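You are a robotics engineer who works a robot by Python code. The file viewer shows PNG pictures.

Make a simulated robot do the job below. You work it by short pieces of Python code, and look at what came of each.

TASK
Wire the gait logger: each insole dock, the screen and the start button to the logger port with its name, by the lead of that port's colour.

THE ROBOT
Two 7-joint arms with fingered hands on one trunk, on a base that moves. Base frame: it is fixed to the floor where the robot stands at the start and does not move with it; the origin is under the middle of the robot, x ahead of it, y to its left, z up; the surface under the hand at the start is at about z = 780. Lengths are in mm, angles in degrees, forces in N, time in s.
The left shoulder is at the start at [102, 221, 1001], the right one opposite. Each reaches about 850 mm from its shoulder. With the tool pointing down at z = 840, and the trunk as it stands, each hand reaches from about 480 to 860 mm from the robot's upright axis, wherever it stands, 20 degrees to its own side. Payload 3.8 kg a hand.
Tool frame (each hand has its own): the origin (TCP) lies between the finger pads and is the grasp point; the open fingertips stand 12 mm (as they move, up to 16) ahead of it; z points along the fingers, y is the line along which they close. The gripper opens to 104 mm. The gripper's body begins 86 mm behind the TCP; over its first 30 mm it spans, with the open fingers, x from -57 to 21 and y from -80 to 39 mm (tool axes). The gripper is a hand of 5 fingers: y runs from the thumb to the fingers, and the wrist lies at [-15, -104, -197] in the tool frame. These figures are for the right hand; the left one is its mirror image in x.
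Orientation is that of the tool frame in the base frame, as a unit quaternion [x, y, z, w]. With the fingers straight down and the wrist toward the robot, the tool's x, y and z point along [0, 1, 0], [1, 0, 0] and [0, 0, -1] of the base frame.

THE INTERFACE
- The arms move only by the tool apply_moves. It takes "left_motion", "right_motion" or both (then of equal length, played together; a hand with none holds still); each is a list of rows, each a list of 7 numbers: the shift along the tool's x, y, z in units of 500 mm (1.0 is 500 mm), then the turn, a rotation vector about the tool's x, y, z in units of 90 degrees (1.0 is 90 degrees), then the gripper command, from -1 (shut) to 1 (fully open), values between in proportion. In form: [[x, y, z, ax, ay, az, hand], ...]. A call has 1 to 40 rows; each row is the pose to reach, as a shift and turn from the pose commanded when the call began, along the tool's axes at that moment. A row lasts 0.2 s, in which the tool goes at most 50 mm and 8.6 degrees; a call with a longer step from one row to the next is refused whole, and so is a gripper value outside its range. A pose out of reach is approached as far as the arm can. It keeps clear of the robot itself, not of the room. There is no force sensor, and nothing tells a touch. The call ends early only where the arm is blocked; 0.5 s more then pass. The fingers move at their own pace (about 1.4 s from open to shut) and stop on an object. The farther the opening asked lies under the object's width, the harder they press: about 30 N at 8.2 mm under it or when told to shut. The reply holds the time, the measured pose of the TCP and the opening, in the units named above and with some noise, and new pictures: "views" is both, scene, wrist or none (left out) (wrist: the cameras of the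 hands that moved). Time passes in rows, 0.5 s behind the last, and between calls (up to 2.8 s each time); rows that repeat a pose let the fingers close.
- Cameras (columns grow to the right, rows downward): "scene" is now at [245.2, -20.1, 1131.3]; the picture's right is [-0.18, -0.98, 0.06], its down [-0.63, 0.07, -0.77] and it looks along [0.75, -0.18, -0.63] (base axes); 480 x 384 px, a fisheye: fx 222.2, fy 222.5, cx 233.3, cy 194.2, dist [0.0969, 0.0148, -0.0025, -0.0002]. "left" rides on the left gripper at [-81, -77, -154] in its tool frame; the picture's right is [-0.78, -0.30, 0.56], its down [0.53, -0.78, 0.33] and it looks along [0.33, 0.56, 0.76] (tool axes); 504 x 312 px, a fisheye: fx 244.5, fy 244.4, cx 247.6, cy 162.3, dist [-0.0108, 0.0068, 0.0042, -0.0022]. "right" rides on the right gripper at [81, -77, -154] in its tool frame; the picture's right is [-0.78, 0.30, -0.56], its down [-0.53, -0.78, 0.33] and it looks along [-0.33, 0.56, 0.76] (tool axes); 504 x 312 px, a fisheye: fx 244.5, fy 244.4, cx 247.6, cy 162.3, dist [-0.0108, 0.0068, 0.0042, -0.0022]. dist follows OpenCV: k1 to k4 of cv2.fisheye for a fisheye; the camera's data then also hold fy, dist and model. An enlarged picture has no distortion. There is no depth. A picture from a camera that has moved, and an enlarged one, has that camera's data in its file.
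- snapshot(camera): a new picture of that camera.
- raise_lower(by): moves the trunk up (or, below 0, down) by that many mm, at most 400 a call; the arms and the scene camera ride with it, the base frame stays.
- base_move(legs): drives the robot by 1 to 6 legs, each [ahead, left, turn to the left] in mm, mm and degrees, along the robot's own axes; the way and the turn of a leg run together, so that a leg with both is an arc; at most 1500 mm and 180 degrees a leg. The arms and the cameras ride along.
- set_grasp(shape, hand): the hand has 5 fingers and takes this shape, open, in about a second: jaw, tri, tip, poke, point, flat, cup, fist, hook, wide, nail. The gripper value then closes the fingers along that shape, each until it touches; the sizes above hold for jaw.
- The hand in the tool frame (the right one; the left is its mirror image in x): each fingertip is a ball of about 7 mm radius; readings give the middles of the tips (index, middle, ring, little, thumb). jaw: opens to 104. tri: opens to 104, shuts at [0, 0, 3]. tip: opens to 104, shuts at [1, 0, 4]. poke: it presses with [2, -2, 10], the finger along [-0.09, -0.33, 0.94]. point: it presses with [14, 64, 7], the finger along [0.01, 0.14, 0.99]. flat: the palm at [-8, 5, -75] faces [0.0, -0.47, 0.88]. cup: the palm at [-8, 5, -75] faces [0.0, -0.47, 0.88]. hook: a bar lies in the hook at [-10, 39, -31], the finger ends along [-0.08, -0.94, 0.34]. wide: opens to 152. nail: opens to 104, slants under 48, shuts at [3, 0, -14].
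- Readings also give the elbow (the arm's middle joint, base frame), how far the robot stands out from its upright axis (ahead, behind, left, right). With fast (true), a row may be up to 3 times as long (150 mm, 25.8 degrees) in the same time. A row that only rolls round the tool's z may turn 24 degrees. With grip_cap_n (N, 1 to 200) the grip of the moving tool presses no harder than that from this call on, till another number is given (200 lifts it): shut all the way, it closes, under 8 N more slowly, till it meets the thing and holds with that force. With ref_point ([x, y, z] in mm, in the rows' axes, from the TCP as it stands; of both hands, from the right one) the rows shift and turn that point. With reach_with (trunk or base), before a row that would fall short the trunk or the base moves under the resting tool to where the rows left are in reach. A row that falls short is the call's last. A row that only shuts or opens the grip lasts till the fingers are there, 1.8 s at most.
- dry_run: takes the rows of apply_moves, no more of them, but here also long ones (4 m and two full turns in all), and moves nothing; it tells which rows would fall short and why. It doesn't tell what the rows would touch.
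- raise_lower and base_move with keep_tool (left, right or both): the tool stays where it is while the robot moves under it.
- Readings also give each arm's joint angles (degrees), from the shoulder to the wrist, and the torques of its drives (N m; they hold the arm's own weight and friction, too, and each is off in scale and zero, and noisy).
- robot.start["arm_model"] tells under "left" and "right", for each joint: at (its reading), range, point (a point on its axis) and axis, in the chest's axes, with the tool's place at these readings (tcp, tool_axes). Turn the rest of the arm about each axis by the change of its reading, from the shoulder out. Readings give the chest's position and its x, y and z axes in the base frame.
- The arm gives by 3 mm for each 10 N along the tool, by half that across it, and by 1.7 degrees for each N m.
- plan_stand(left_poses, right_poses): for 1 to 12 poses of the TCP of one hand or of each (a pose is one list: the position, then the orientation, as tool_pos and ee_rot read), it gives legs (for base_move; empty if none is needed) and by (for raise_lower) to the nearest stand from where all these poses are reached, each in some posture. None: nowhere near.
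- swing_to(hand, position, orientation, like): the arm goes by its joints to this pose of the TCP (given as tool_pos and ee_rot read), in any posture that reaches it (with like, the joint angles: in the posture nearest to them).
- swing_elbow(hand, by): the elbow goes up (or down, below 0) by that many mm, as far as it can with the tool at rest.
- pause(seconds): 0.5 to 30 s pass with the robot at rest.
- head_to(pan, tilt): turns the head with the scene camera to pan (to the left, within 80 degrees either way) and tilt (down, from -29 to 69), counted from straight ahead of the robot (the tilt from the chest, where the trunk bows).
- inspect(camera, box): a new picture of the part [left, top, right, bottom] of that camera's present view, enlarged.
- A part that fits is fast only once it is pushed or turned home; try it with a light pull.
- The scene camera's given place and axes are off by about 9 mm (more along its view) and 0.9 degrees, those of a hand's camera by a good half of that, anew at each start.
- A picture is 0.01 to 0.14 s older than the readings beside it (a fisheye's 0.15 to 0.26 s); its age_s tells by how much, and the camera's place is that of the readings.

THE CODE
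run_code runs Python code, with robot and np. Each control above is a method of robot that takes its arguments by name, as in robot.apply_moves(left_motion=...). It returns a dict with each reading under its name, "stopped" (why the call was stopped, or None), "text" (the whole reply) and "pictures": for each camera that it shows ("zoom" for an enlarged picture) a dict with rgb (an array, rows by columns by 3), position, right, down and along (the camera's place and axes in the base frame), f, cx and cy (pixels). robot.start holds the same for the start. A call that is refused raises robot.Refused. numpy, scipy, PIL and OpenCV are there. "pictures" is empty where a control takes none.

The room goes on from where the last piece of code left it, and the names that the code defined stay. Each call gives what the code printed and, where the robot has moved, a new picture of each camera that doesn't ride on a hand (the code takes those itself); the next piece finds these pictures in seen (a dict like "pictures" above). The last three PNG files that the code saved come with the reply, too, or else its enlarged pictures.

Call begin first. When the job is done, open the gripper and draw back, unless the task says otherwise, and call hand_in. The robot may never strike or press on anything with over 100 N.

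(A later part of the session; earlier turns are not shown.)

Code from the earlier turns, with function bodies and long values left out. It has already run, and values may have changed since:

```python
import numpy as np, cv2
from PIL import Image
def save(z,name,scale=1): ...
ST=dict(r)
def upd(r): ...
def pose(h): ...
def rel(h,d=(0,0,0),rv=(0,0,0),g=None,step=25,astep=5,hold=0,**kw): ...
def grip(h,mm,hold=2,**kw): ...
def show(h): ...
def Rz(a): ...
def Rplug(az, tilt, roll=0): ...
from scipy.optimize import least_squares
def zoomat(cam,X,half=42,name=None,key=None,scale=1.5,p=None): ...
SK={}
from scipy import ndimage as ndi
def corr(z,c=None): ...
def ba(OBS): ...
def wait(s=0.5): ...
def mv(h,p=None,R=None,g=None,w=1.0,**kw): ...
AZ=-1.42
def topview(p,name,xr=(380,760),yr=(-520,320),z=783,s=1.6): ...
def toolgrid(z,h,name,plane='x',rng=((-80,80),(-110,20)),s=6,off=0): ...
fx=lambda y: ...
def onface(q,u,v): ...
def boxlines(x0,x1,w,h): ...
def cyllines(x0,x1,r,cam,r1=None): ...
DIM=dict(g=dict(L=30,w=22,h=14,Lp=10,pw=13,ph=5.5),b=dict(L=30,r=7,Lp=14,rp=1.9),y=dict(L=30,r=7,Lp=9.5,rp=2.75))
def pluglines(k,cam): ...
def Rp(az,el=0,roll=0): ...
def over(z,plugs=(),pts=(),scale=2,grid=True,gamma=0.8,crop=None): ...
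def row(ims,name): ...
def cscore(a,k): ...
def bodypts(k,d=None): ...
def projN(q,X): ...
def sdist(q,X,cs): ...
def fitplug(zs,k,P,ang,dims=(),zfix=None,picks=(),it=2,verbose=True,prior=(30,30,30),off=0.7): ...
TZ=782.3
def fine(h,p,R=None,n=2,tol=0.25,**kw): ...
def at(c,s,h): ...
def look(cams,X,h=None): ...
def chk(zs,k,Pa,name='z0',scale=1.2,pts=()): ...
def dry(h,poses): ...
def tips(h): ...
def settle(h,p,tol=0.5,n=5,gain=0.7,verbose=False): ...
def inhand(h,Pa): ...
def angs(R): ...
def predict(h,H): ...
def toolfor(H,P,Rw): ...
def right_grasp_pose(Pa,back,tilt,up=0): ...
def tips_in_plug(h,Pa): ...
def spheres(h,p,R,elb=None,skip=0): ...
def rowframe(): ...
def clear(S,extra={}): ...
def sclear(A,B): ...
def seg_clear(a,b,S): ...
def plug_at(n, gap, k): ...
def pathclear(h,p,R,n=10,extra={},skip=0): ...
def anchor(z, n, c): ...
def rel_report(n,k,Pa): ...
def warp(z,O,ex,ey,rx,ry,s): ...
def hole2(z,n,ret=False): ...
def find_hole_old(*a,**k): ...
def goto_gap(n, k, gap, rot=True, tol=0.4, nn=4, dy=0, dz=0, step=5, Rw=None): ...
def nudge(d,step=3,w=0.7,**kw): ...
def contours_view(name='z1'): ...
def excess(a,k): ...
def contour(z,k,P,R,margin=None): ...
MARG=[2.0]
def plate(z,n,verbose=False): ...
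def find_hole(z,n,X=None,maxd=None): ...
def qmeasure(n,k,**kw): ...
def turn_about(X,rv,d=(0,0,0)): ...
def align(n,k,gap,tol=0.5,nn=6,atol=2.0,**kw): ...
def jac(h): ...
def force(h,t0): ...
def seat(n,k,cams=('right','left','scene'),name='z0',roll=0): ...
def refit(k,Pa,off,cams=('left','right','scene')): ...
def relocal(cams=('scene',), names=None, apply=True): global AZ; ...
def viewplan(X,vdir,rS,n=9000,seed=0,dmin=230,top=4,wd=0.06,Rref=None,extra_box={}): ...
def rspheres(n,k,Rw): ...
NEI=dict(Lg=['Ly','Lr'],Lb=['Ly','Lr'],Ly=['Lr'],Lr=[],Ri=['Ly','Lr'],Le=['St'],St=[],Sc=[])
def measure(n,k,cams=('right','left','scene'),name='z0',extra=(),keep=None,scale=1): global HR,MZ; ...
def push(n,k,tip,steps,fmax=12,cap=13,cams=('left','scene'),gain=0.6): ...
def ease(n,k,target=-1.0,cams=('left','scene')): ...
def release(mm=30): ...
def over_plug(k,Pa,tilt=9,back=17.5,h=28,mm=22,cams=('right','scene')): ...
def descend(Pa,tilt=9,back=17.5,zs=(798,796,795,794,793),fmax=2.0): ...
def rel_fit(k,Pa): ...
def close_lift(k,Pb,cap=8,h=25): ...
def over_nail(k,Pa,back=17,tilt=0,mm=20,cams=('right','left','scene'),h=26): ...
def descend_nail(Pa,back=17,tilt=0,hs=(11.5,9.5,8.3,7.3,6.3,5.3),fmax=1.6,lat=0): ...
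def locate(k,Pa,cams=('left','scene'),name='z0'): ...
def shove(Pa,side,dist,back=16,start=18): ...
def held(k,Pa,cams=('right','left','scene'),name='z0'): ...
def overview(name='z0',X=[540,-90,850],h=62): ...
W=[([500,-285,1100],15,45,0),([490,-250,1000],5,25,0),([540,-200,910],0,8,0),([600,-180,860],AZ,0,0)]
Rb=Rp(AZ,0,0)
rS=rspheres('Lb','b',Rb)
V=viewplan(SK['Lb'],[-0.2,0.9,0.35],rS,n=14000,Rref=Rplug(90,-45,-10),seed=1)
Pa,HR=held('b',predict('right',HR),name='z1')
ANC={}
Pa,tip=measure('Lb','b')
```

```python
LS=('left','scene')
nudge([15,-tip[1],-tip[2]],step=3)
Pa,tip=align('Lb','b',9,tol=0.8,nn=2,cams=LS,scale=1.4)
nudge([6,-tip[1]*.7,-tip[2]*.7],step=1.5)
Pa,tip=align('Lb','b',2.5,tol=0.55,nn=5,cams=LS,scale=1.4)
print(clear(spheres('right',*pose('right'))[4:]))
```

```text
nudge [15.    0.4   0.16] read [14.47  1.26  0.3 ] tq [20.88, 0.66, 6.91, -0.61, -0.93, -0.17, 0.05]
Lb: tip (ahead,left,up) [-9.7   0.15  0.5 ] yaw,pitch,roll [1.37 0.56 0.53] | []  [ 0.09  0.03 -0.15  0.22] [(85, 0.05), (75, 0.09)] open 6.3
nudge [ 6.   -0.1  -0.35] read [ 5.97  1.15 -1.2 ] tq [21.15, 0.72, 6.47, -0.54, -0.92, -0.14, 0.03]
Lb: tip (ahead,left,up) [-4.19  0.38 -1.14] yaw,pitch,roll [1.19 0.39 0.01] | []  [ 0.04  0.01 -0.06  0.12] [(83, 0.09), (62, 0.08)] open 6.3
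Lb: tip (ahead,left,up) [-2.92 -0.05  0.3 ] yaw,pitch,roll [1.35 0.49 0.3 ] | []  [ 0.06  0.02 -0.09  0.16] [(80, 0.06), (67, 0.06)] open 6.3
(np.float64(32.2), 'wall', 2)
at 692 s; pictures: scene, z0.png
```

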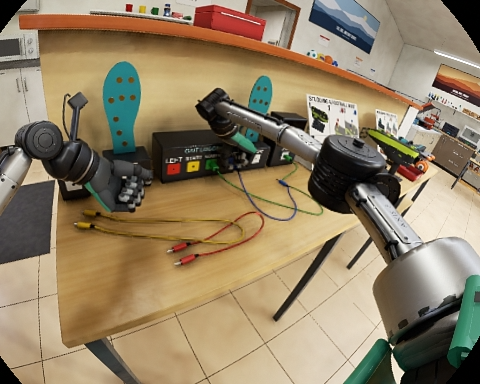

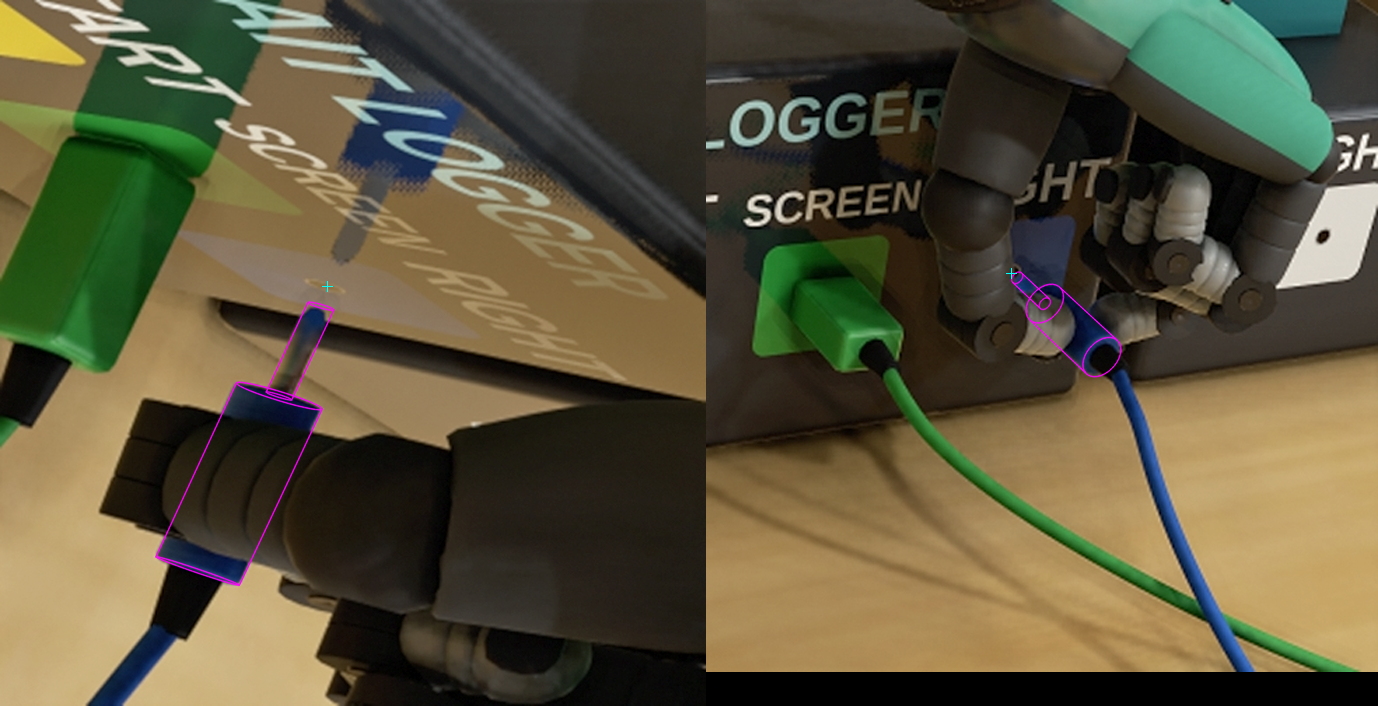

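```python
T0=np.array(ST['right_joint torques'])
def push(n,k,tip,steps,fmax=12,cap=None,cams=('left','scene'),gain=0.6,until=99):
    for d in steps:
        lat=-np.clip(tip[1:]*gain,-1,1)*(1 if tip[0]<2 else 0.0)
        kw=dict(grip_cap_n=cap) if cap else {}
        rel('right',Rz(AZ)@np.r_[d,lat],step=1,**kw);wait(0.7)
        Pa,tip=qmeasure(n,k,cams=cams,scale=1.4 if len(cams)==2 else 1);F=force('right',T0);print('    F',F,'tips',tips_in_plug('right',Pa)[[0,4]].ravel())
        if F[0]>fmax or (tip[0]<2 and F[0]>3.5) or tip[0]>until or np.abs(Pa[1][:2]-[AZ,0]).max()>6: break
    return Pa,tip,F
Pa,tip,F=push('Lb','b',tip,[2.5,2,2,2,2],fmax=6,until=6)
```

```text
Lb: tip (ahead,left,up) [-0.81  0.19 -0.01] yaw,pitch,roll [ 1.72  0.66 -0.26] | []  [ 0.05  0.01 -0.07  0.15] [(83, 0.06), (56, 0.09)] open 6.3
    F [-0.24  0.07  0.03] tips [-16.74 -10.6    0.92 -17.15  12.04   2.91]
Lb: tip (ahead,left,up) [ 1.6   0.89 -0.77] yaw,pitch,roll [2.64 1.01 1.35] | []  [ 0.06  0.02 -0.1   0.17] [(84, 0.06), (59, 0.1)] open 6.3
    F [0.06 0.42 1.02] tips [-16.55 -11.2    1.78 -16.58  11.48   3.13]
Lb: tip (ahead,left,up) [ 3.21  0.28 -0.14] yaw,pitch,roll [2.49 1.53 2.12] | []  [ 0.06  0.02 -0.1   0.16] [(84, 0.06), (52, 0.09)] open 6.3
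    F [0.47 0.1  0.87] tips [-17.67  -9.29   1.93 -17.74  13.41   2.97]
Lb: tip (ahead,left,up) [4.4  1.29 0.45] yaw,pitch,roll [4.04 1.15 1.41] | []  [ 0.08  0.03 -0.15  0.2 ] [(82, 0.06), (58, 0.1)] open 6.3
    F [2.42 0.13 0.49] tips [-15.73 -11.34   1.84 -15.11  11.33   3.14]
Lb: tip (ahead,left,up) [5.16 1.16 0.45] yaw,pitch,roll [4.44 0.18 0.55] | []  [ 0.08  0.04 -0.17  0.17] [(80, 0.04), (59, 0.11)] open 6.3
    F [3.1  0.35 1.05] tips [-15.1  -11.65   2.17 -15.53  10.71   4.71]
at 700 s; pictures: scene, z0.png
```

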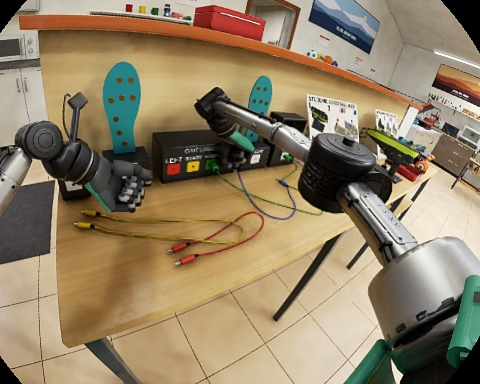

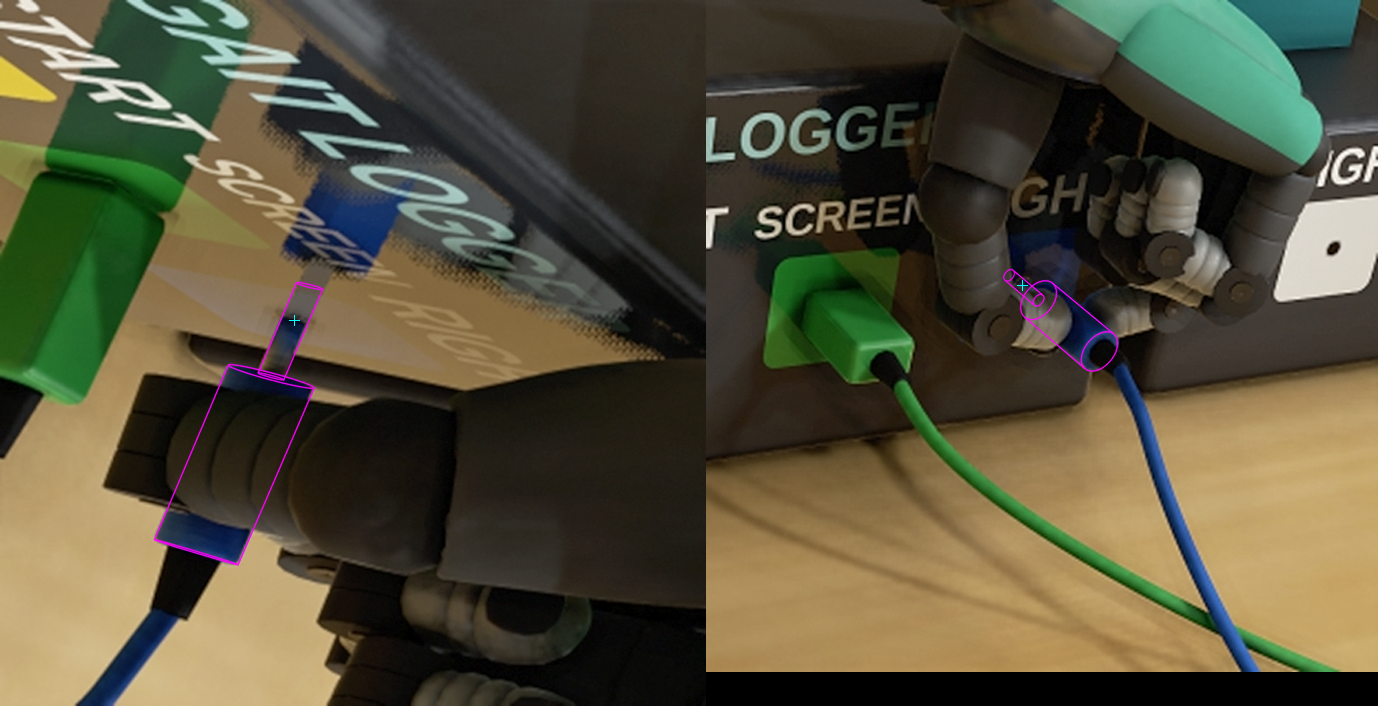

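```python
def lean(n,k,Pa,deg,d=(0,0,0)):
    global HR
    X=tips('right')[[0,4]].mean(0);R=pose('right')[1]
    turn_about(X,R[:,1]*deg,d);HR=inhand('right',Pa)
    Pa,tip=qmeasure(n,k,cams=LS,scale=1.4);print('    F',force('right',T0),'tips',tips_in_plug('right',Pa)[[0,4]].ravel(),'lean',angs(HR[1]@np.diag([1.,-1,-1])));return Pa,tip
Pa,tip=lean('Lb','b',Pa,7,(0,0.8,0))
Pa,tip=lean('Lb','b',Pa,7,(0,0,0));show('right')
```

```text
Lb: tip (ahead,left,up) [5.72 1.45 0.61] yaw,pitch,roll [3.76 0.1  0.9 ] | []  [ 0.03  0.03 -0.11  0.05] [(85, 0.05), (50, 0.09)] open 6.0
    F [2.1  0.61 0.64] tips [-15.16 -12.46   3.15 -16.3    9.93   5.25] lean [-4.07  2.63  1.4 ]
Lb: tip (ahead,left,up) [6.27 1.5  0.55] yaw,pitch,roll [3.17 2.6  2.14] | []  [ 0.03  0.02 -0.07  0.08] [(66, 0.05), (48, 0.06)] open 6.0
    F [ 2.17  0.17 -0.1 ] tips [-13.54 -10.93   3.44 -14.03  12.19   3.76] lean [-3.74  7.01  3.06]
right [ 691.  -180.3  814.1] x [ 0.99 -0.03  0.17] y [-0.03 -1.    0.01] z [ 0.17 -0.01 -0.99] open 6.0 q [111.3, 45.5, -94.8, 65.0, 55.1, -94.1, 113.8] elb [322.7, -153.8, 1013.6]
at 704 s; pictures: scene, z0.png
```

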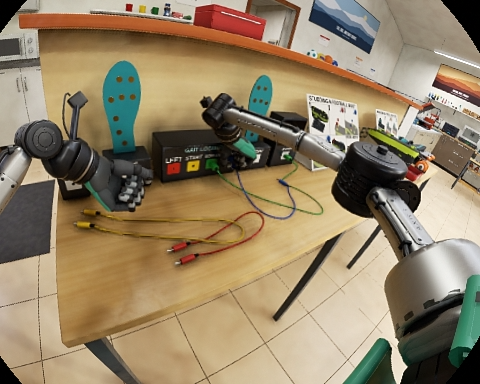

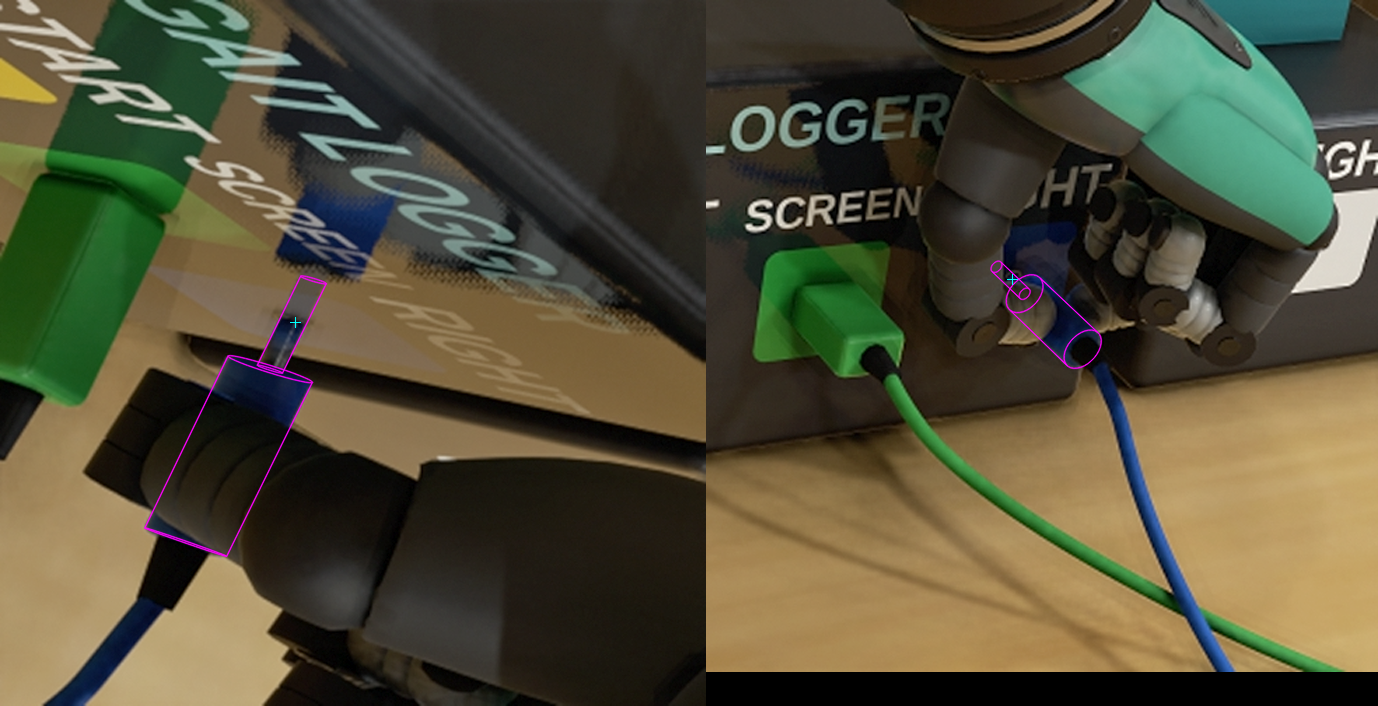

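```python
Pa,tip,F=push('Lb','b',tip,[2.5,2.5,2.5,2.5,2.5,2.5],fmax=10,cap=10)
```

```text
Lb: tip (ahead,left,up) [8.05 2.34 1.  ] yaw,pitch,roll [3.58 2.59 2.75] | []  [-0.    0.02 -0.04 -0.03] [(73, 0.06), (39, 0.08)] open 5.3
    F [ 3.36 -0.07  0.54] tips [-15.43 -11.92   3.13 -15.13  11.05   2.98]
Lb: tip (ahead,left,up) [8.68 1.32 0.8 ] yaw,pitch,roll [3.9  1.58 1.9 ] | []  [ 0.02  0.03 -0.09  0.03] [(73, 0.05), (58, 0.12)] open 5.1
    F [ 4.99 -0.33  0.67] tips [-14.59 -10.87   3.81 -14.88  11.64   3.67]
Lb: tip (ahead,left,up) [9.17 1.8  0.9 ] yaw,pitch,roll [4.25 1.67 1.55] | []  [ 0.01  0.02 -0.05 -0.01] [(71, 0.06), (47, 0.11)] open 5.1
    F [ 6.24 -0.06  0.8 ] tips [-14.75 -12.4    3.13 -14.9   10.11   3.13]
Lb: tip (ahead,left,up) [9.65 2.49 2.18] yaw,pitch,roll [4.87 2.43 1.94] | []  [ 0.01  0.01 -0.04  0.01] [(64, 0.06), (56, 0.11)] open 5.2
    F [ 6.9  -0.64  0.55] tips [-11.83 -12.5    1.77 -10.42   9.01   2.58]
Lb: tip (ahead,left,up) [12.4   9.04  6.58] yaw,pitch,roll [8.5  5.75 1.07] | []  [ 0.22  0.03 -0.27  0.68] [(31, 0.07), (31, 0.12)] open 5.2
    F [ 6.91 -0.6   0.88] tips [-12.5  -17.29  -0.97  -9.66   4.08  -0.05]
at 713 s; pictures: scene, z0.png
```

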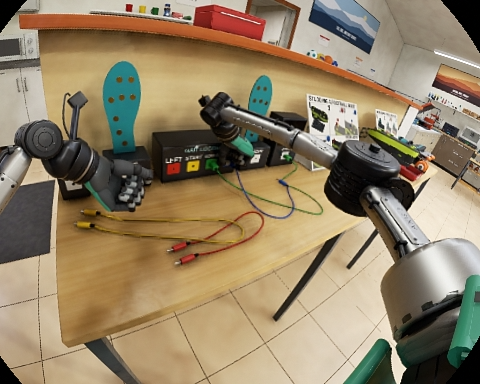

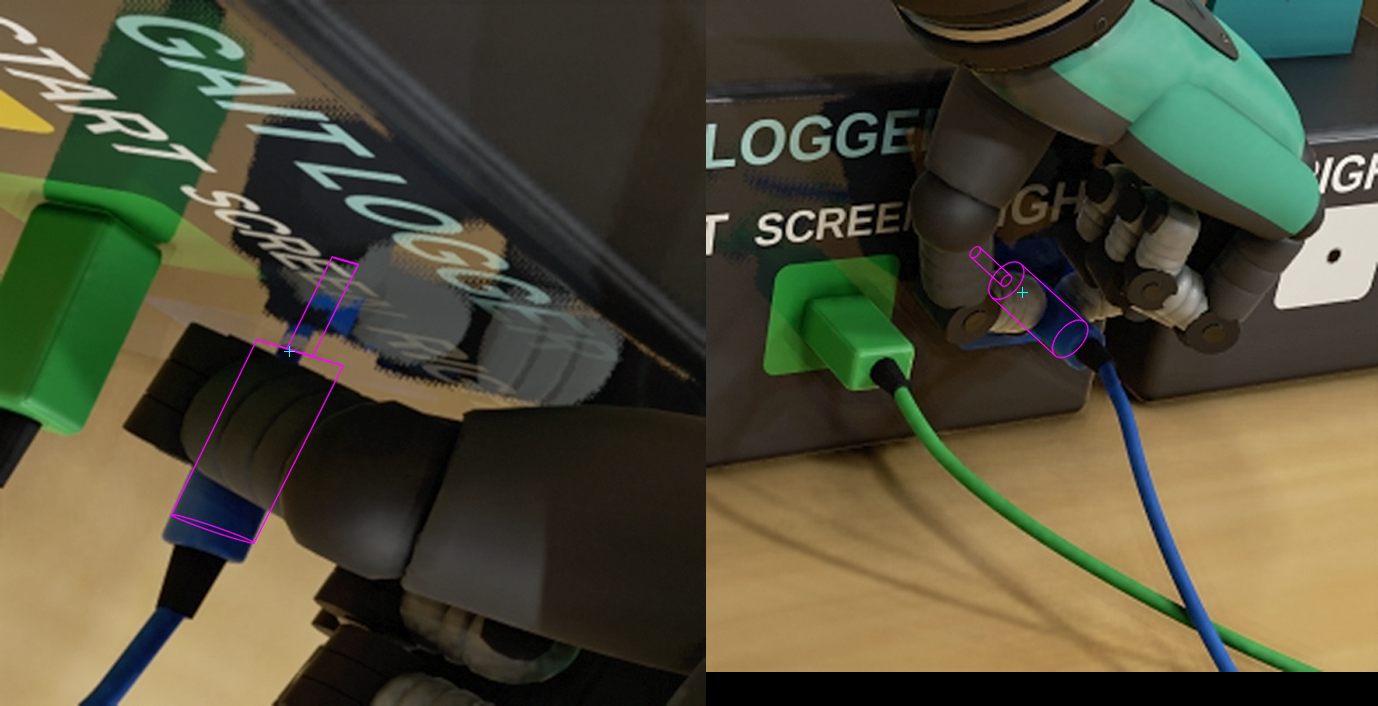

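```python
nudge([-3.5,0,0],step=1);print(force('right',T0))
grip('right',19,hold=2);wait(0.5)
nudge([-24,0,0],step=3)
def sockfit(n,k,depth,cams=LS,name='z0',free=False,X=None):
    Pa=(plug_at(n,-depth,k),np.array([AZ,0,0.]));zs=[];off=[]
    for c in cams:
        z=look([c],Pa[0]-Rz(AZ)[:,0]*14,{c:36})[0];e=None;h=plate(z,n)
        if h is not None:
            e=anchor(z,n,h)[1]
            if c in ANC and c!='right' and np.linalg.norm(e-ANC[c])>2.5: e=None
        if e is None and c!='right':
            for m in NEI[n]:
                zz=look([c],SK[m],{c:28})[0];h=hole2(zz,m)
                if h is not None: e=anchor(zz,m,h)[1];break
        z=dict(z)
        if e is not None and c!='right': ANC[c]=e
        z['position']=np.array(z['position'])+(e if e is not None else (ANC.get(c,0) if c!='right' else 0));zs.append(z);off.append(0.15 if e is not None else 1.0)
    # the pin lies in the hole: fit depth, yaw and pitch only
    qs=[corr(z) for z in zs];x=np.array([depth,0,0.]);Lp=DIM[k]['Lp']
    def pp(x): R=Rp(AZ+x[1],x[2],0);return SK[n]+R[:,0]*(x[0]-Lp),R
    for mg in(4,2.5,1.5):
        MARG[0]=mg;CS=[contour(z,k,*pp(x)) for z in zs]
        def res(y):
            P,R=pp(y[:3]);X=P+bodypts(k)@R.T;r=[]
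            for q,(cs,s),o,of in zip(qs,CS,y[3:].reshape(-1,2),off):
                q=dict(q,position=q['position']+o[0]*q['right']+o[1]*q['down'])
                if len(cs): r.append(sdist(q,X,cs)/s/0.2)
                r.append(o/of)
            return np.concatenate(r+[y[1:3]/4])
        x=least_squares(res,np.r_[x,np.zeros(2*len(zs))],loss='soft_l1').x[:3]
    MARG[0]=2;P,R=pp(x);print(n,'depth %.2f of %.1f, yaw %.1f pitch %.1f'%(x[0],Lp,x[1],x[2]),[len(c) for c,s in CS],off)
    if name: row([over(z,[(k,P,R)] if not free else [],scale=1.4 if len(zs)<3 else 1,grid=False) for z in zs],name)
    return (P,angs(R)),x[0]
Pa,dep=sockfit('Lb','b',9.5);print(tips_in_plug('right',Pa)[[0,4]])
```

```text
nudge [-3.5  0.   0. ] read [-0.92  0.78  1.2 ] tq [20.59, -0.16, 7.83, -1.15, -1.2, 0.13, 0.09]
[ 1.63 -0.34 -0.19]
nudge [-24   0   0] read [-26.03   1.06   0.2 ] tq [18.93, -0.23, 8.5, -0.65, -0.99, -0.1, 0.02]
Lb depth 10.84 of 14.0, yaw 4.9 pitch 3.3 [144, 31] [0.15, 0.15]
[[-36.28 -15.16   5.73]
 [-33.74  18.97   7.74]]
at 719 s; pictures: scene, z0.png
```

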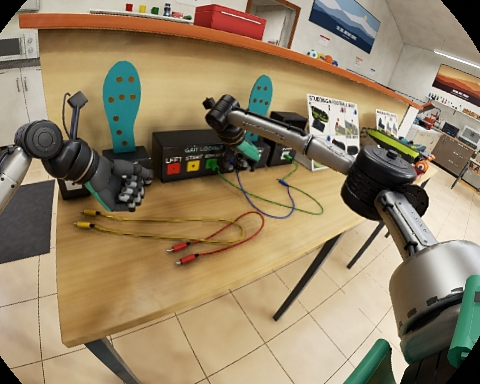

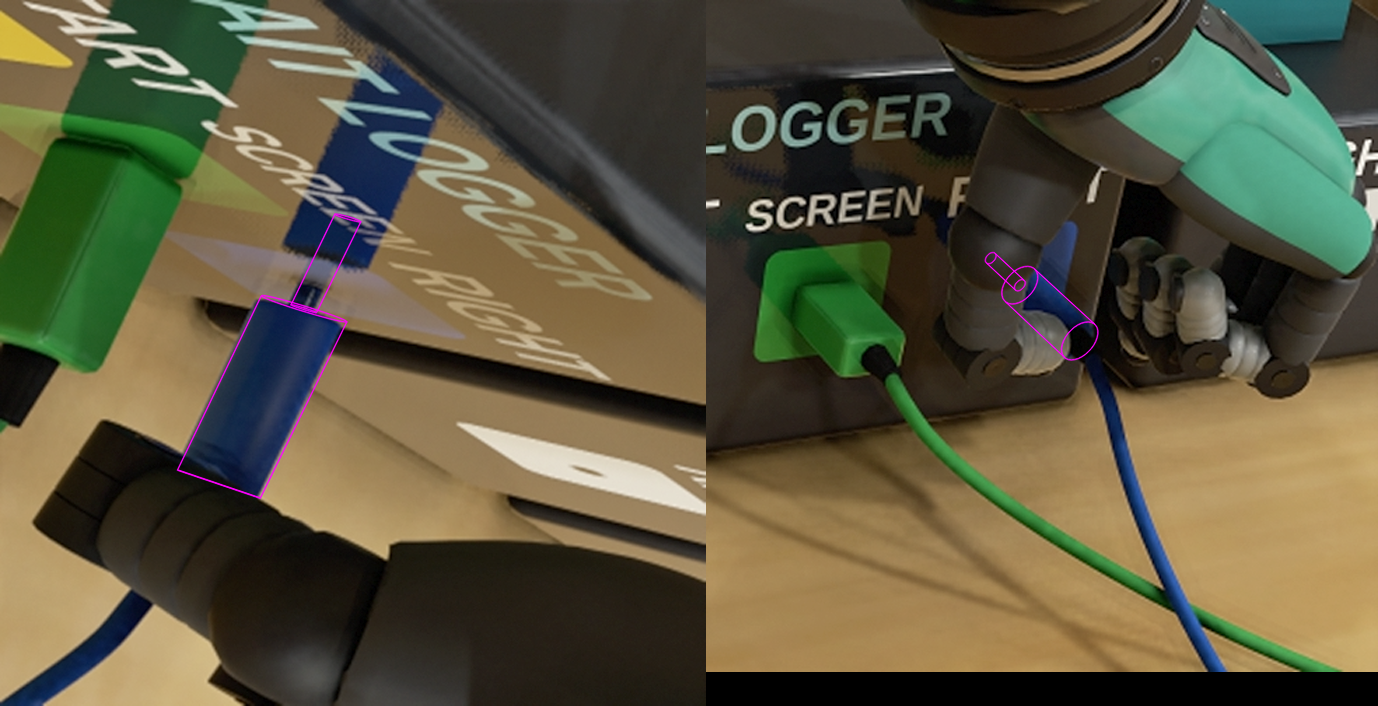

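```python
def tips_sock(n): return (tips('right')[[0,4]]-SK[n])@Rz(AZ)
print(tips_sock('Lb'))
m=tips_sock('Lb').mean(0)
nudge([-38.5-m[0],-0.5-m[1],0.5-m[2]],step=2);print(tips_sock('Lb'))
grip('right',3,hold=3,grip_cap_n=10);wait(0.5);print(ST['right_opening'],tips_sock('Lb'))
T0=np.array(ST['right_joint torques'])
Pa,dep=sockfit('Lb','b',dep,name='z1')
def drive(n,k,dep,steps,fmax=14):
    for d in steps:
        rel('right',Rz(AZ)@np.array([d,0,0]),step=1);wait(0.7)
        Pa,dep=sockfit(n,k,dep+0.5);F=force('right',T0);print('    F',F,'open',ST['right_opening'],tips_sock(n).ravel())
        if F[0]>fmax: break
    return Pa,dep
Pa,dep=drive('Lb','b',dep,[3,2.5,2.5,2.5],fmax=12)
```

```text
[[-38.25 -18.52   3.42]
 [-38.78  15.69   5.57]]
nudge [ 0.02  0.91 -3.99] read [-0.11  0.5  -4.5 ] tq [19.23, 0.03, 8.58, -0.75, -0.98, -0.07, -0.01]
[[-38.36 -18.02  -1.08]
 [-38.89  16.19   1.07]]
2.6 [[-37.56  -8.03  -0.43]
 [-39.24  10.08   0.65]]
Lb depth 10.50 of 14.0, yaw 4.2 pitch 3.8 [150, 19] [0.15, 0.15]
Lb depth 11.27 of 14.0, yaw 4.6 pitch 4.3 [149, 20] [0.15, 0.15]
    F [ 2.32 -0.5   0.69] open 2.0 [-36.23  -7.76  -0.81 -39.19  11.77   0.92]
Lb depth 12.85 of 14.0, yaw 2.2 pitch 2.7 [130, 21] [0.15, 0.15]
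    F [ 5.07 -0.44  1.37] open 1.8 [-35.7   -9.95  -1.51 -38.66   9.59   0.22]
Lb depth 14.58 of 14.0, yaw 4.6 pitch 5.2 [127, 16] [0.15, 0.15]
    F [ 5.04 -0.87  1.  ] open 2.8 [-31.48 -10.09  -1.26 -34.05  10.73   0.4 ]
Lb depth 15.53 of 14.0, yaw 1.4 pitch 3.3 [118, 15] [0.15, 0.15]
    F [ 6.14 -1.52  1.19] open 2.9 [-31.11  -8.98  -0.96 -35.21  11.35   0.74]
at 730 s; pictures: scene, z1.png, z0.png
```

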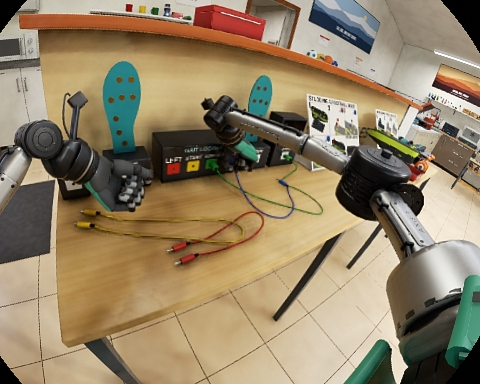

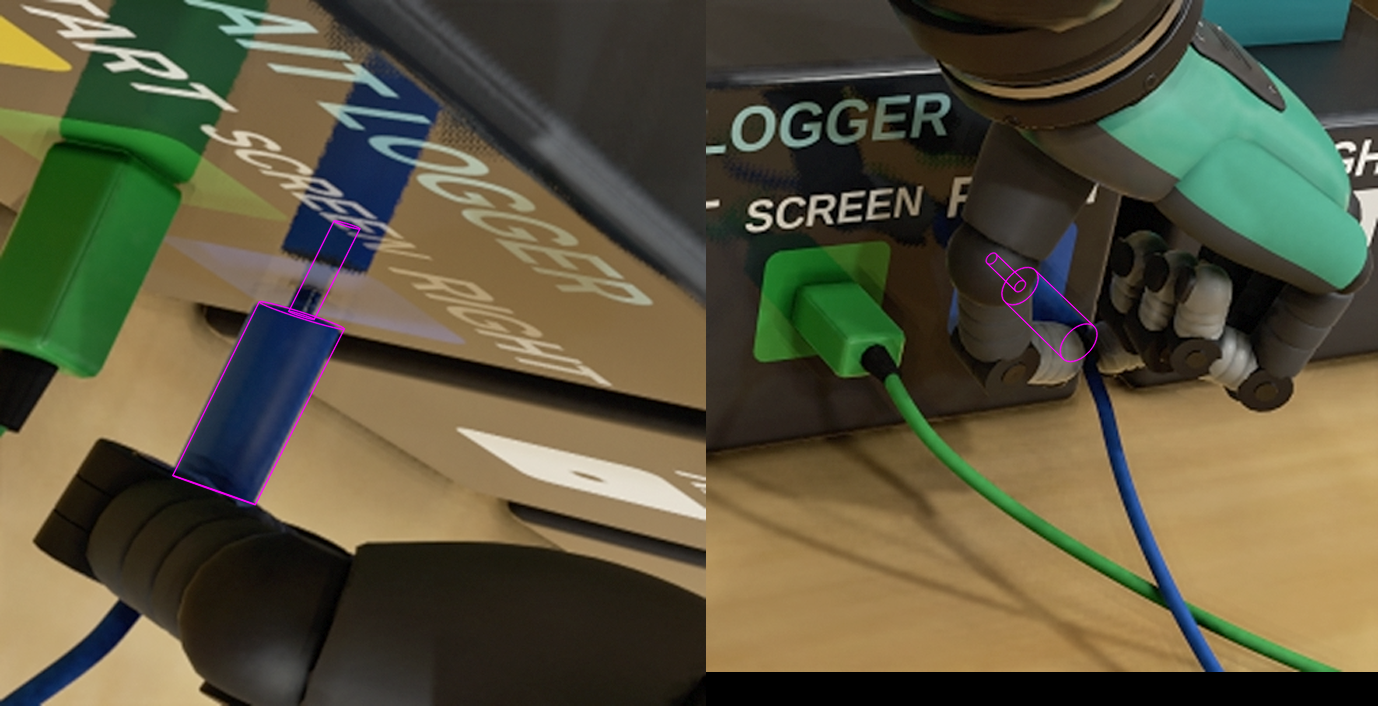

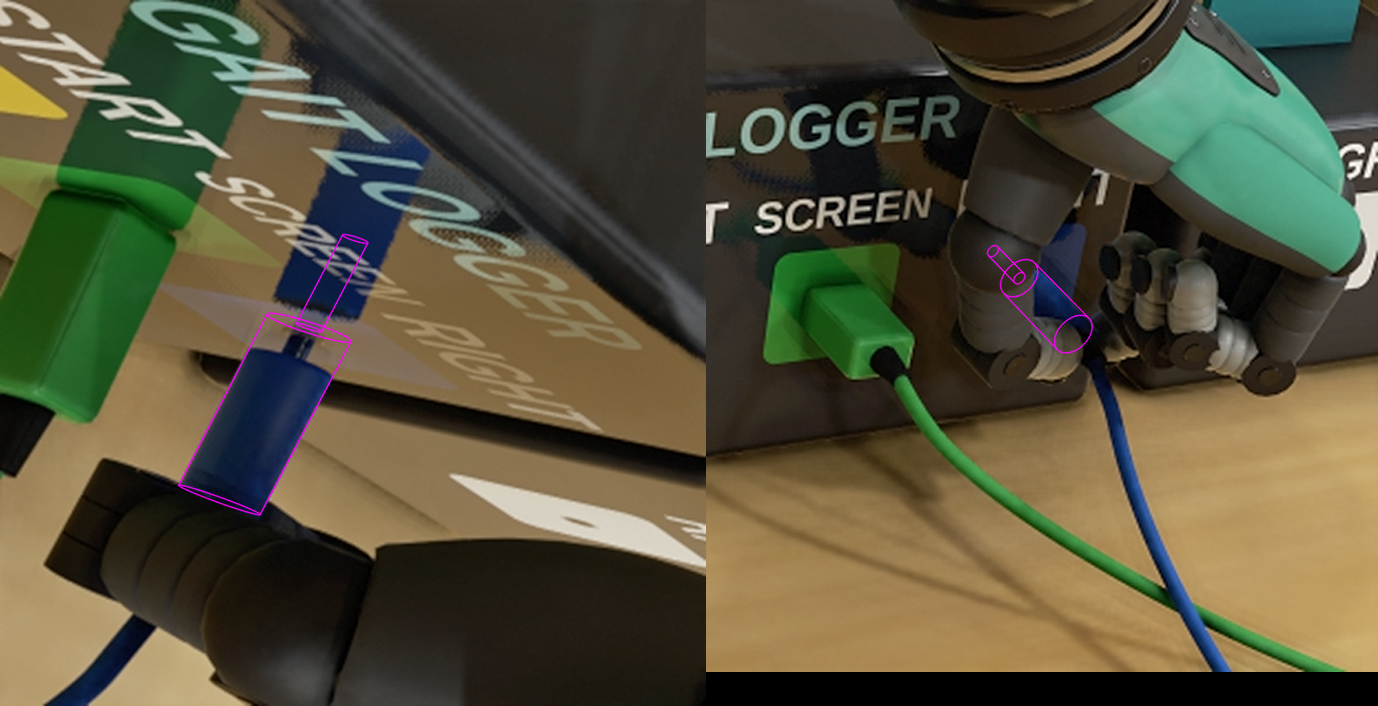

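```python
contour0=contour
FRONT=[None]
def contour(z,k,P,R,margin=None):
    cs,s=contour0(z,k,P,R,margin)
    if FRONT[0] and len(cs):
        q=corr(z);a,b=projN(q,np.array([P,P-R[:,0]*28]));t=(cs-a)@(b-a)/((b-a)@(b-a))*28
        cs=cs[t<FRONT[0]]
    return cs,s
nudge([-9,0.5,0],step=1.5)
grip('right',0,hold=4,grip_cap_n=22);wait(0.5);print(ST['right_opening'],tips_sock('Lb'))
T0=np.array(ST['right_joint torques'])
FRONT[0]=16
Pa,dep=sockfit('Lb','b',10.8,name='z1')
Pa,dep=drive('Lb','b',dep,[3,3,3,3],fmax=14)
```

```text
nudge [-9.   0.5  0. ] read [-5.73  1.16 -1.6 ] tq [19.19, -0.65, 8.43, -0.09, -0.82, 0.04, -0.01]
1.1 [[-36.94  -7.37  -2.96]
 [-38.08   8.15   0.12]]
Lb depth 10.53 of 14.0, yaw 2.9 pitch 1.1 [89, 2] [0.15, 0.15]
Lb depth 10.24 of 14.0, yaw 4.4 pitch 0.1 [85, 5] [0.15, 0.15]
    F [3.73 0.12 1.23] open 1.4 [-35.93  -8.25  -1.66 -37.78   7.48   2.21]
Lb depth 10.71 of 14.0, yaw 4.8 pitch -0.3 [88, 4] [0.15, 0.15]
    F [7.72 0.56 2.56] open 1.4 [-35.61  -8.62  -2.05 -37.67   6.43   2.06]
Lb depth 19.82 of 14.0, yaw 1.6 pitch -1.2 [69, 0] [0.15, 0.15]
    F [ 7.07 -0.25  3.13] open 1.4 [-31.35 -10.61  -1.75 -33.44   4.43   2.36]
Lb depth 25.21 of 14.0, yaw 7.5 pitch 5.0 [74, 0] [0.15, 0.15]
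    F [12.85 -0.39  4.4 ] open 1.4 [-31.62  -8.93  -1.65 -35.53   5.85   2.75]
at 740 s; pictures: scene, z1.png, z0.png
```

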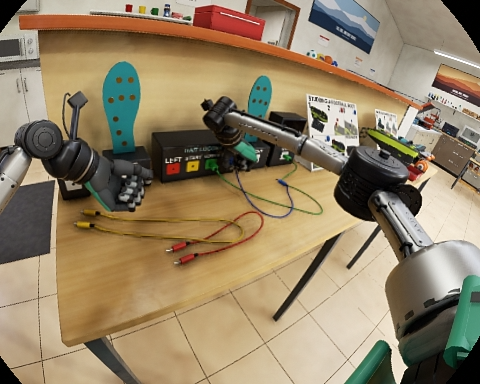

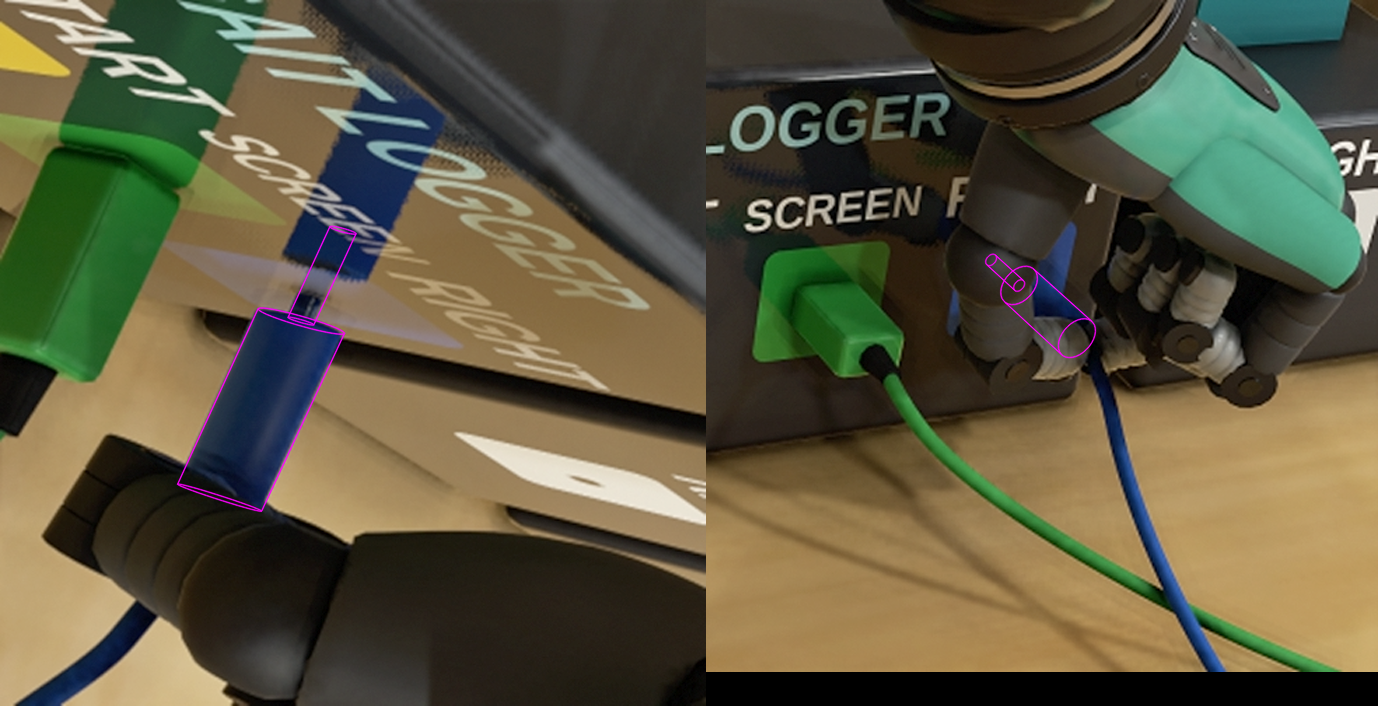

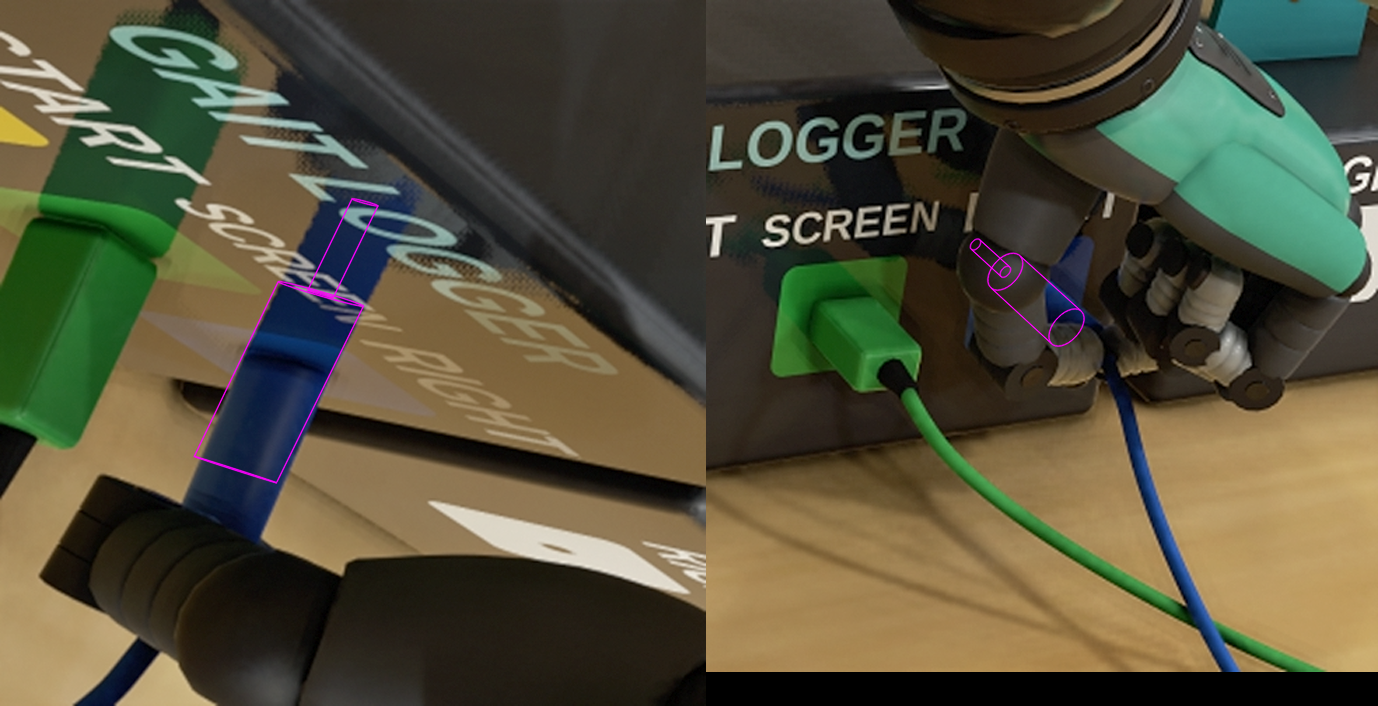

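```python
def ease2(target=-1.0):
    for i in range(6):
        F=force('right',T0)
        if F[0]<target: break
        rel('right',Rz(AZ)@np.array([-np.clip((F[0]-target+0.8)*0.45,1,4),0,0]),step=1);wait(0.6)
    print('pull',force('right',T0))
ease2()
grip('right',19,hold=2);wait(0.5)
R=pose('right')[1];rel('right',-R[:,2]*22,step=4);rel('right',Rz(AZ)@np.array([-32,0,22]),step=8);wait(1)
FRONT[0]=None
Pa,dep=sockfit('Lb','b',13.6,cams=('right','left','scene'),free=True)
```

```text
pull [-2.26 -0.6   3.4 ]
Lb depth 14.64 of 14.0, yaw 0.4 pitch -0.7 [152, 136, 28] [1.0, 0.15, 0.15]
at 753 s; pictures: scene, z0.png
```

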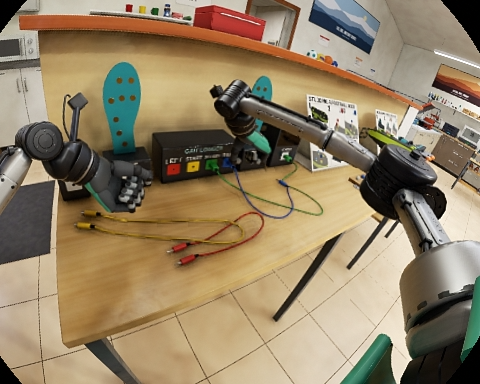

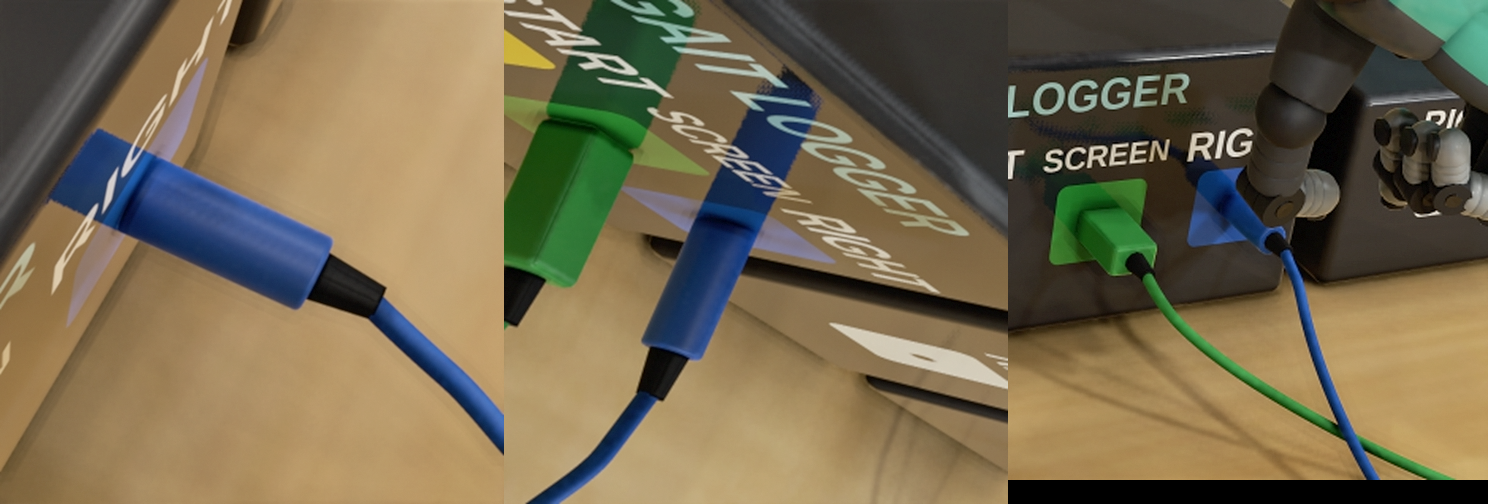

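```python
mv('right',[590,-330,900],Rplug(15,6),step=12)
def autoloc(k,X,cam='right',half=70,name='z0'):
    z=look([cam],X,{cam:half})[0];s=6
    im=warp(z,np.array([X[0],X[1],TZ+5.9]),np.array([0,-1.,0]),np.array([-1.,0,0]),(-half,half),(-half,half),s)
    m=(cscore(im,k)>0).astype('u1');m=cv2.morphologyEx(m,cv2.MORPH_OPEN,cv2.getStructuringElement(cv2.MORPH_ELLIPSE,(43,43)))
    lab,N=ndi.label(m);out=[]
    for i in range(1,N+1):
        yy,xx=np.nonzero(lab==i)
        if len(xx)<150*s*s: continue
        pts=np.c_[X[0]-(yy/s-half),X[1]-(xx/s-half)];c=pts.mean(0);w,v=np.linalg.eigh(np.cov(pts.T));ax=v[:,1]
        def dark(sg):
            p=c+sg*ax*19;u,vv=int((X[1]-p[1]+half)*s),int((X[0]-p[0]+half)*s)
            return im[max(vv-6,0):vv+6,max(u-6,0):u+6].mean() if 0<u<im.shape[1] and 0<vv<im.shape[0] else 128
        if dark(1)<dark(-1): ax=-ax
        out.append((np.r_[c+14*ax,TZ+5.9],np.array([np.degrees(np.arctan2(ax[1],ax[0])),0,0])));print(out[-1],round(len(xx)/s/s))
    if name: Image.fromarray(im).save(name+'.png')
    return out
c=autoloc('b',[610,-270,788])
```

```text
(array([ 622.19, -332.74,  788.2 ]), array([6.85, 0.  , 0.  ])) 317
at 757 s; pictures: scene, z0.png
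```

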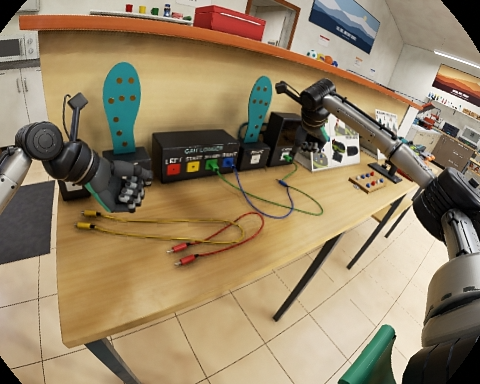

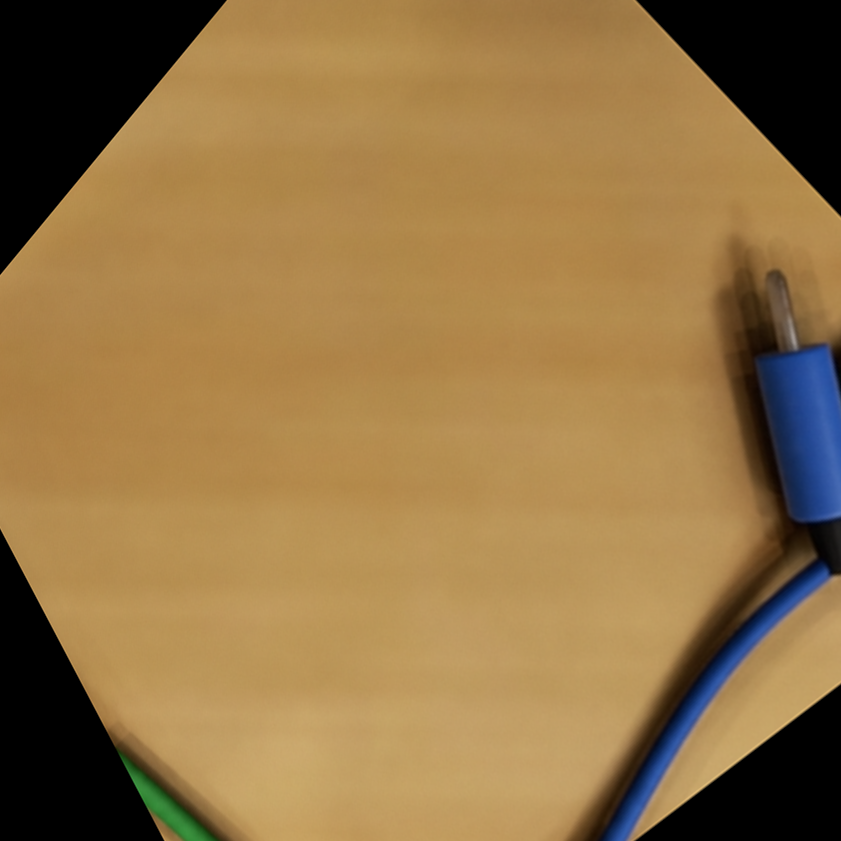

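```python
mv('right',[590,-400,890],Rplug(30,6),step=12)
c=autoloc('b',[600,-335,788],half=75)
z=look(['scene'],[600,-335,788],{'scene':90})[0];save(z,'z1',2)
```

```text
(array([ 619.61, -333.48,  788.2 ]), array([12.65,  0.  ,  0.  ])) 346
at 760 s; pictures: scene, z0.png, z1.png
```

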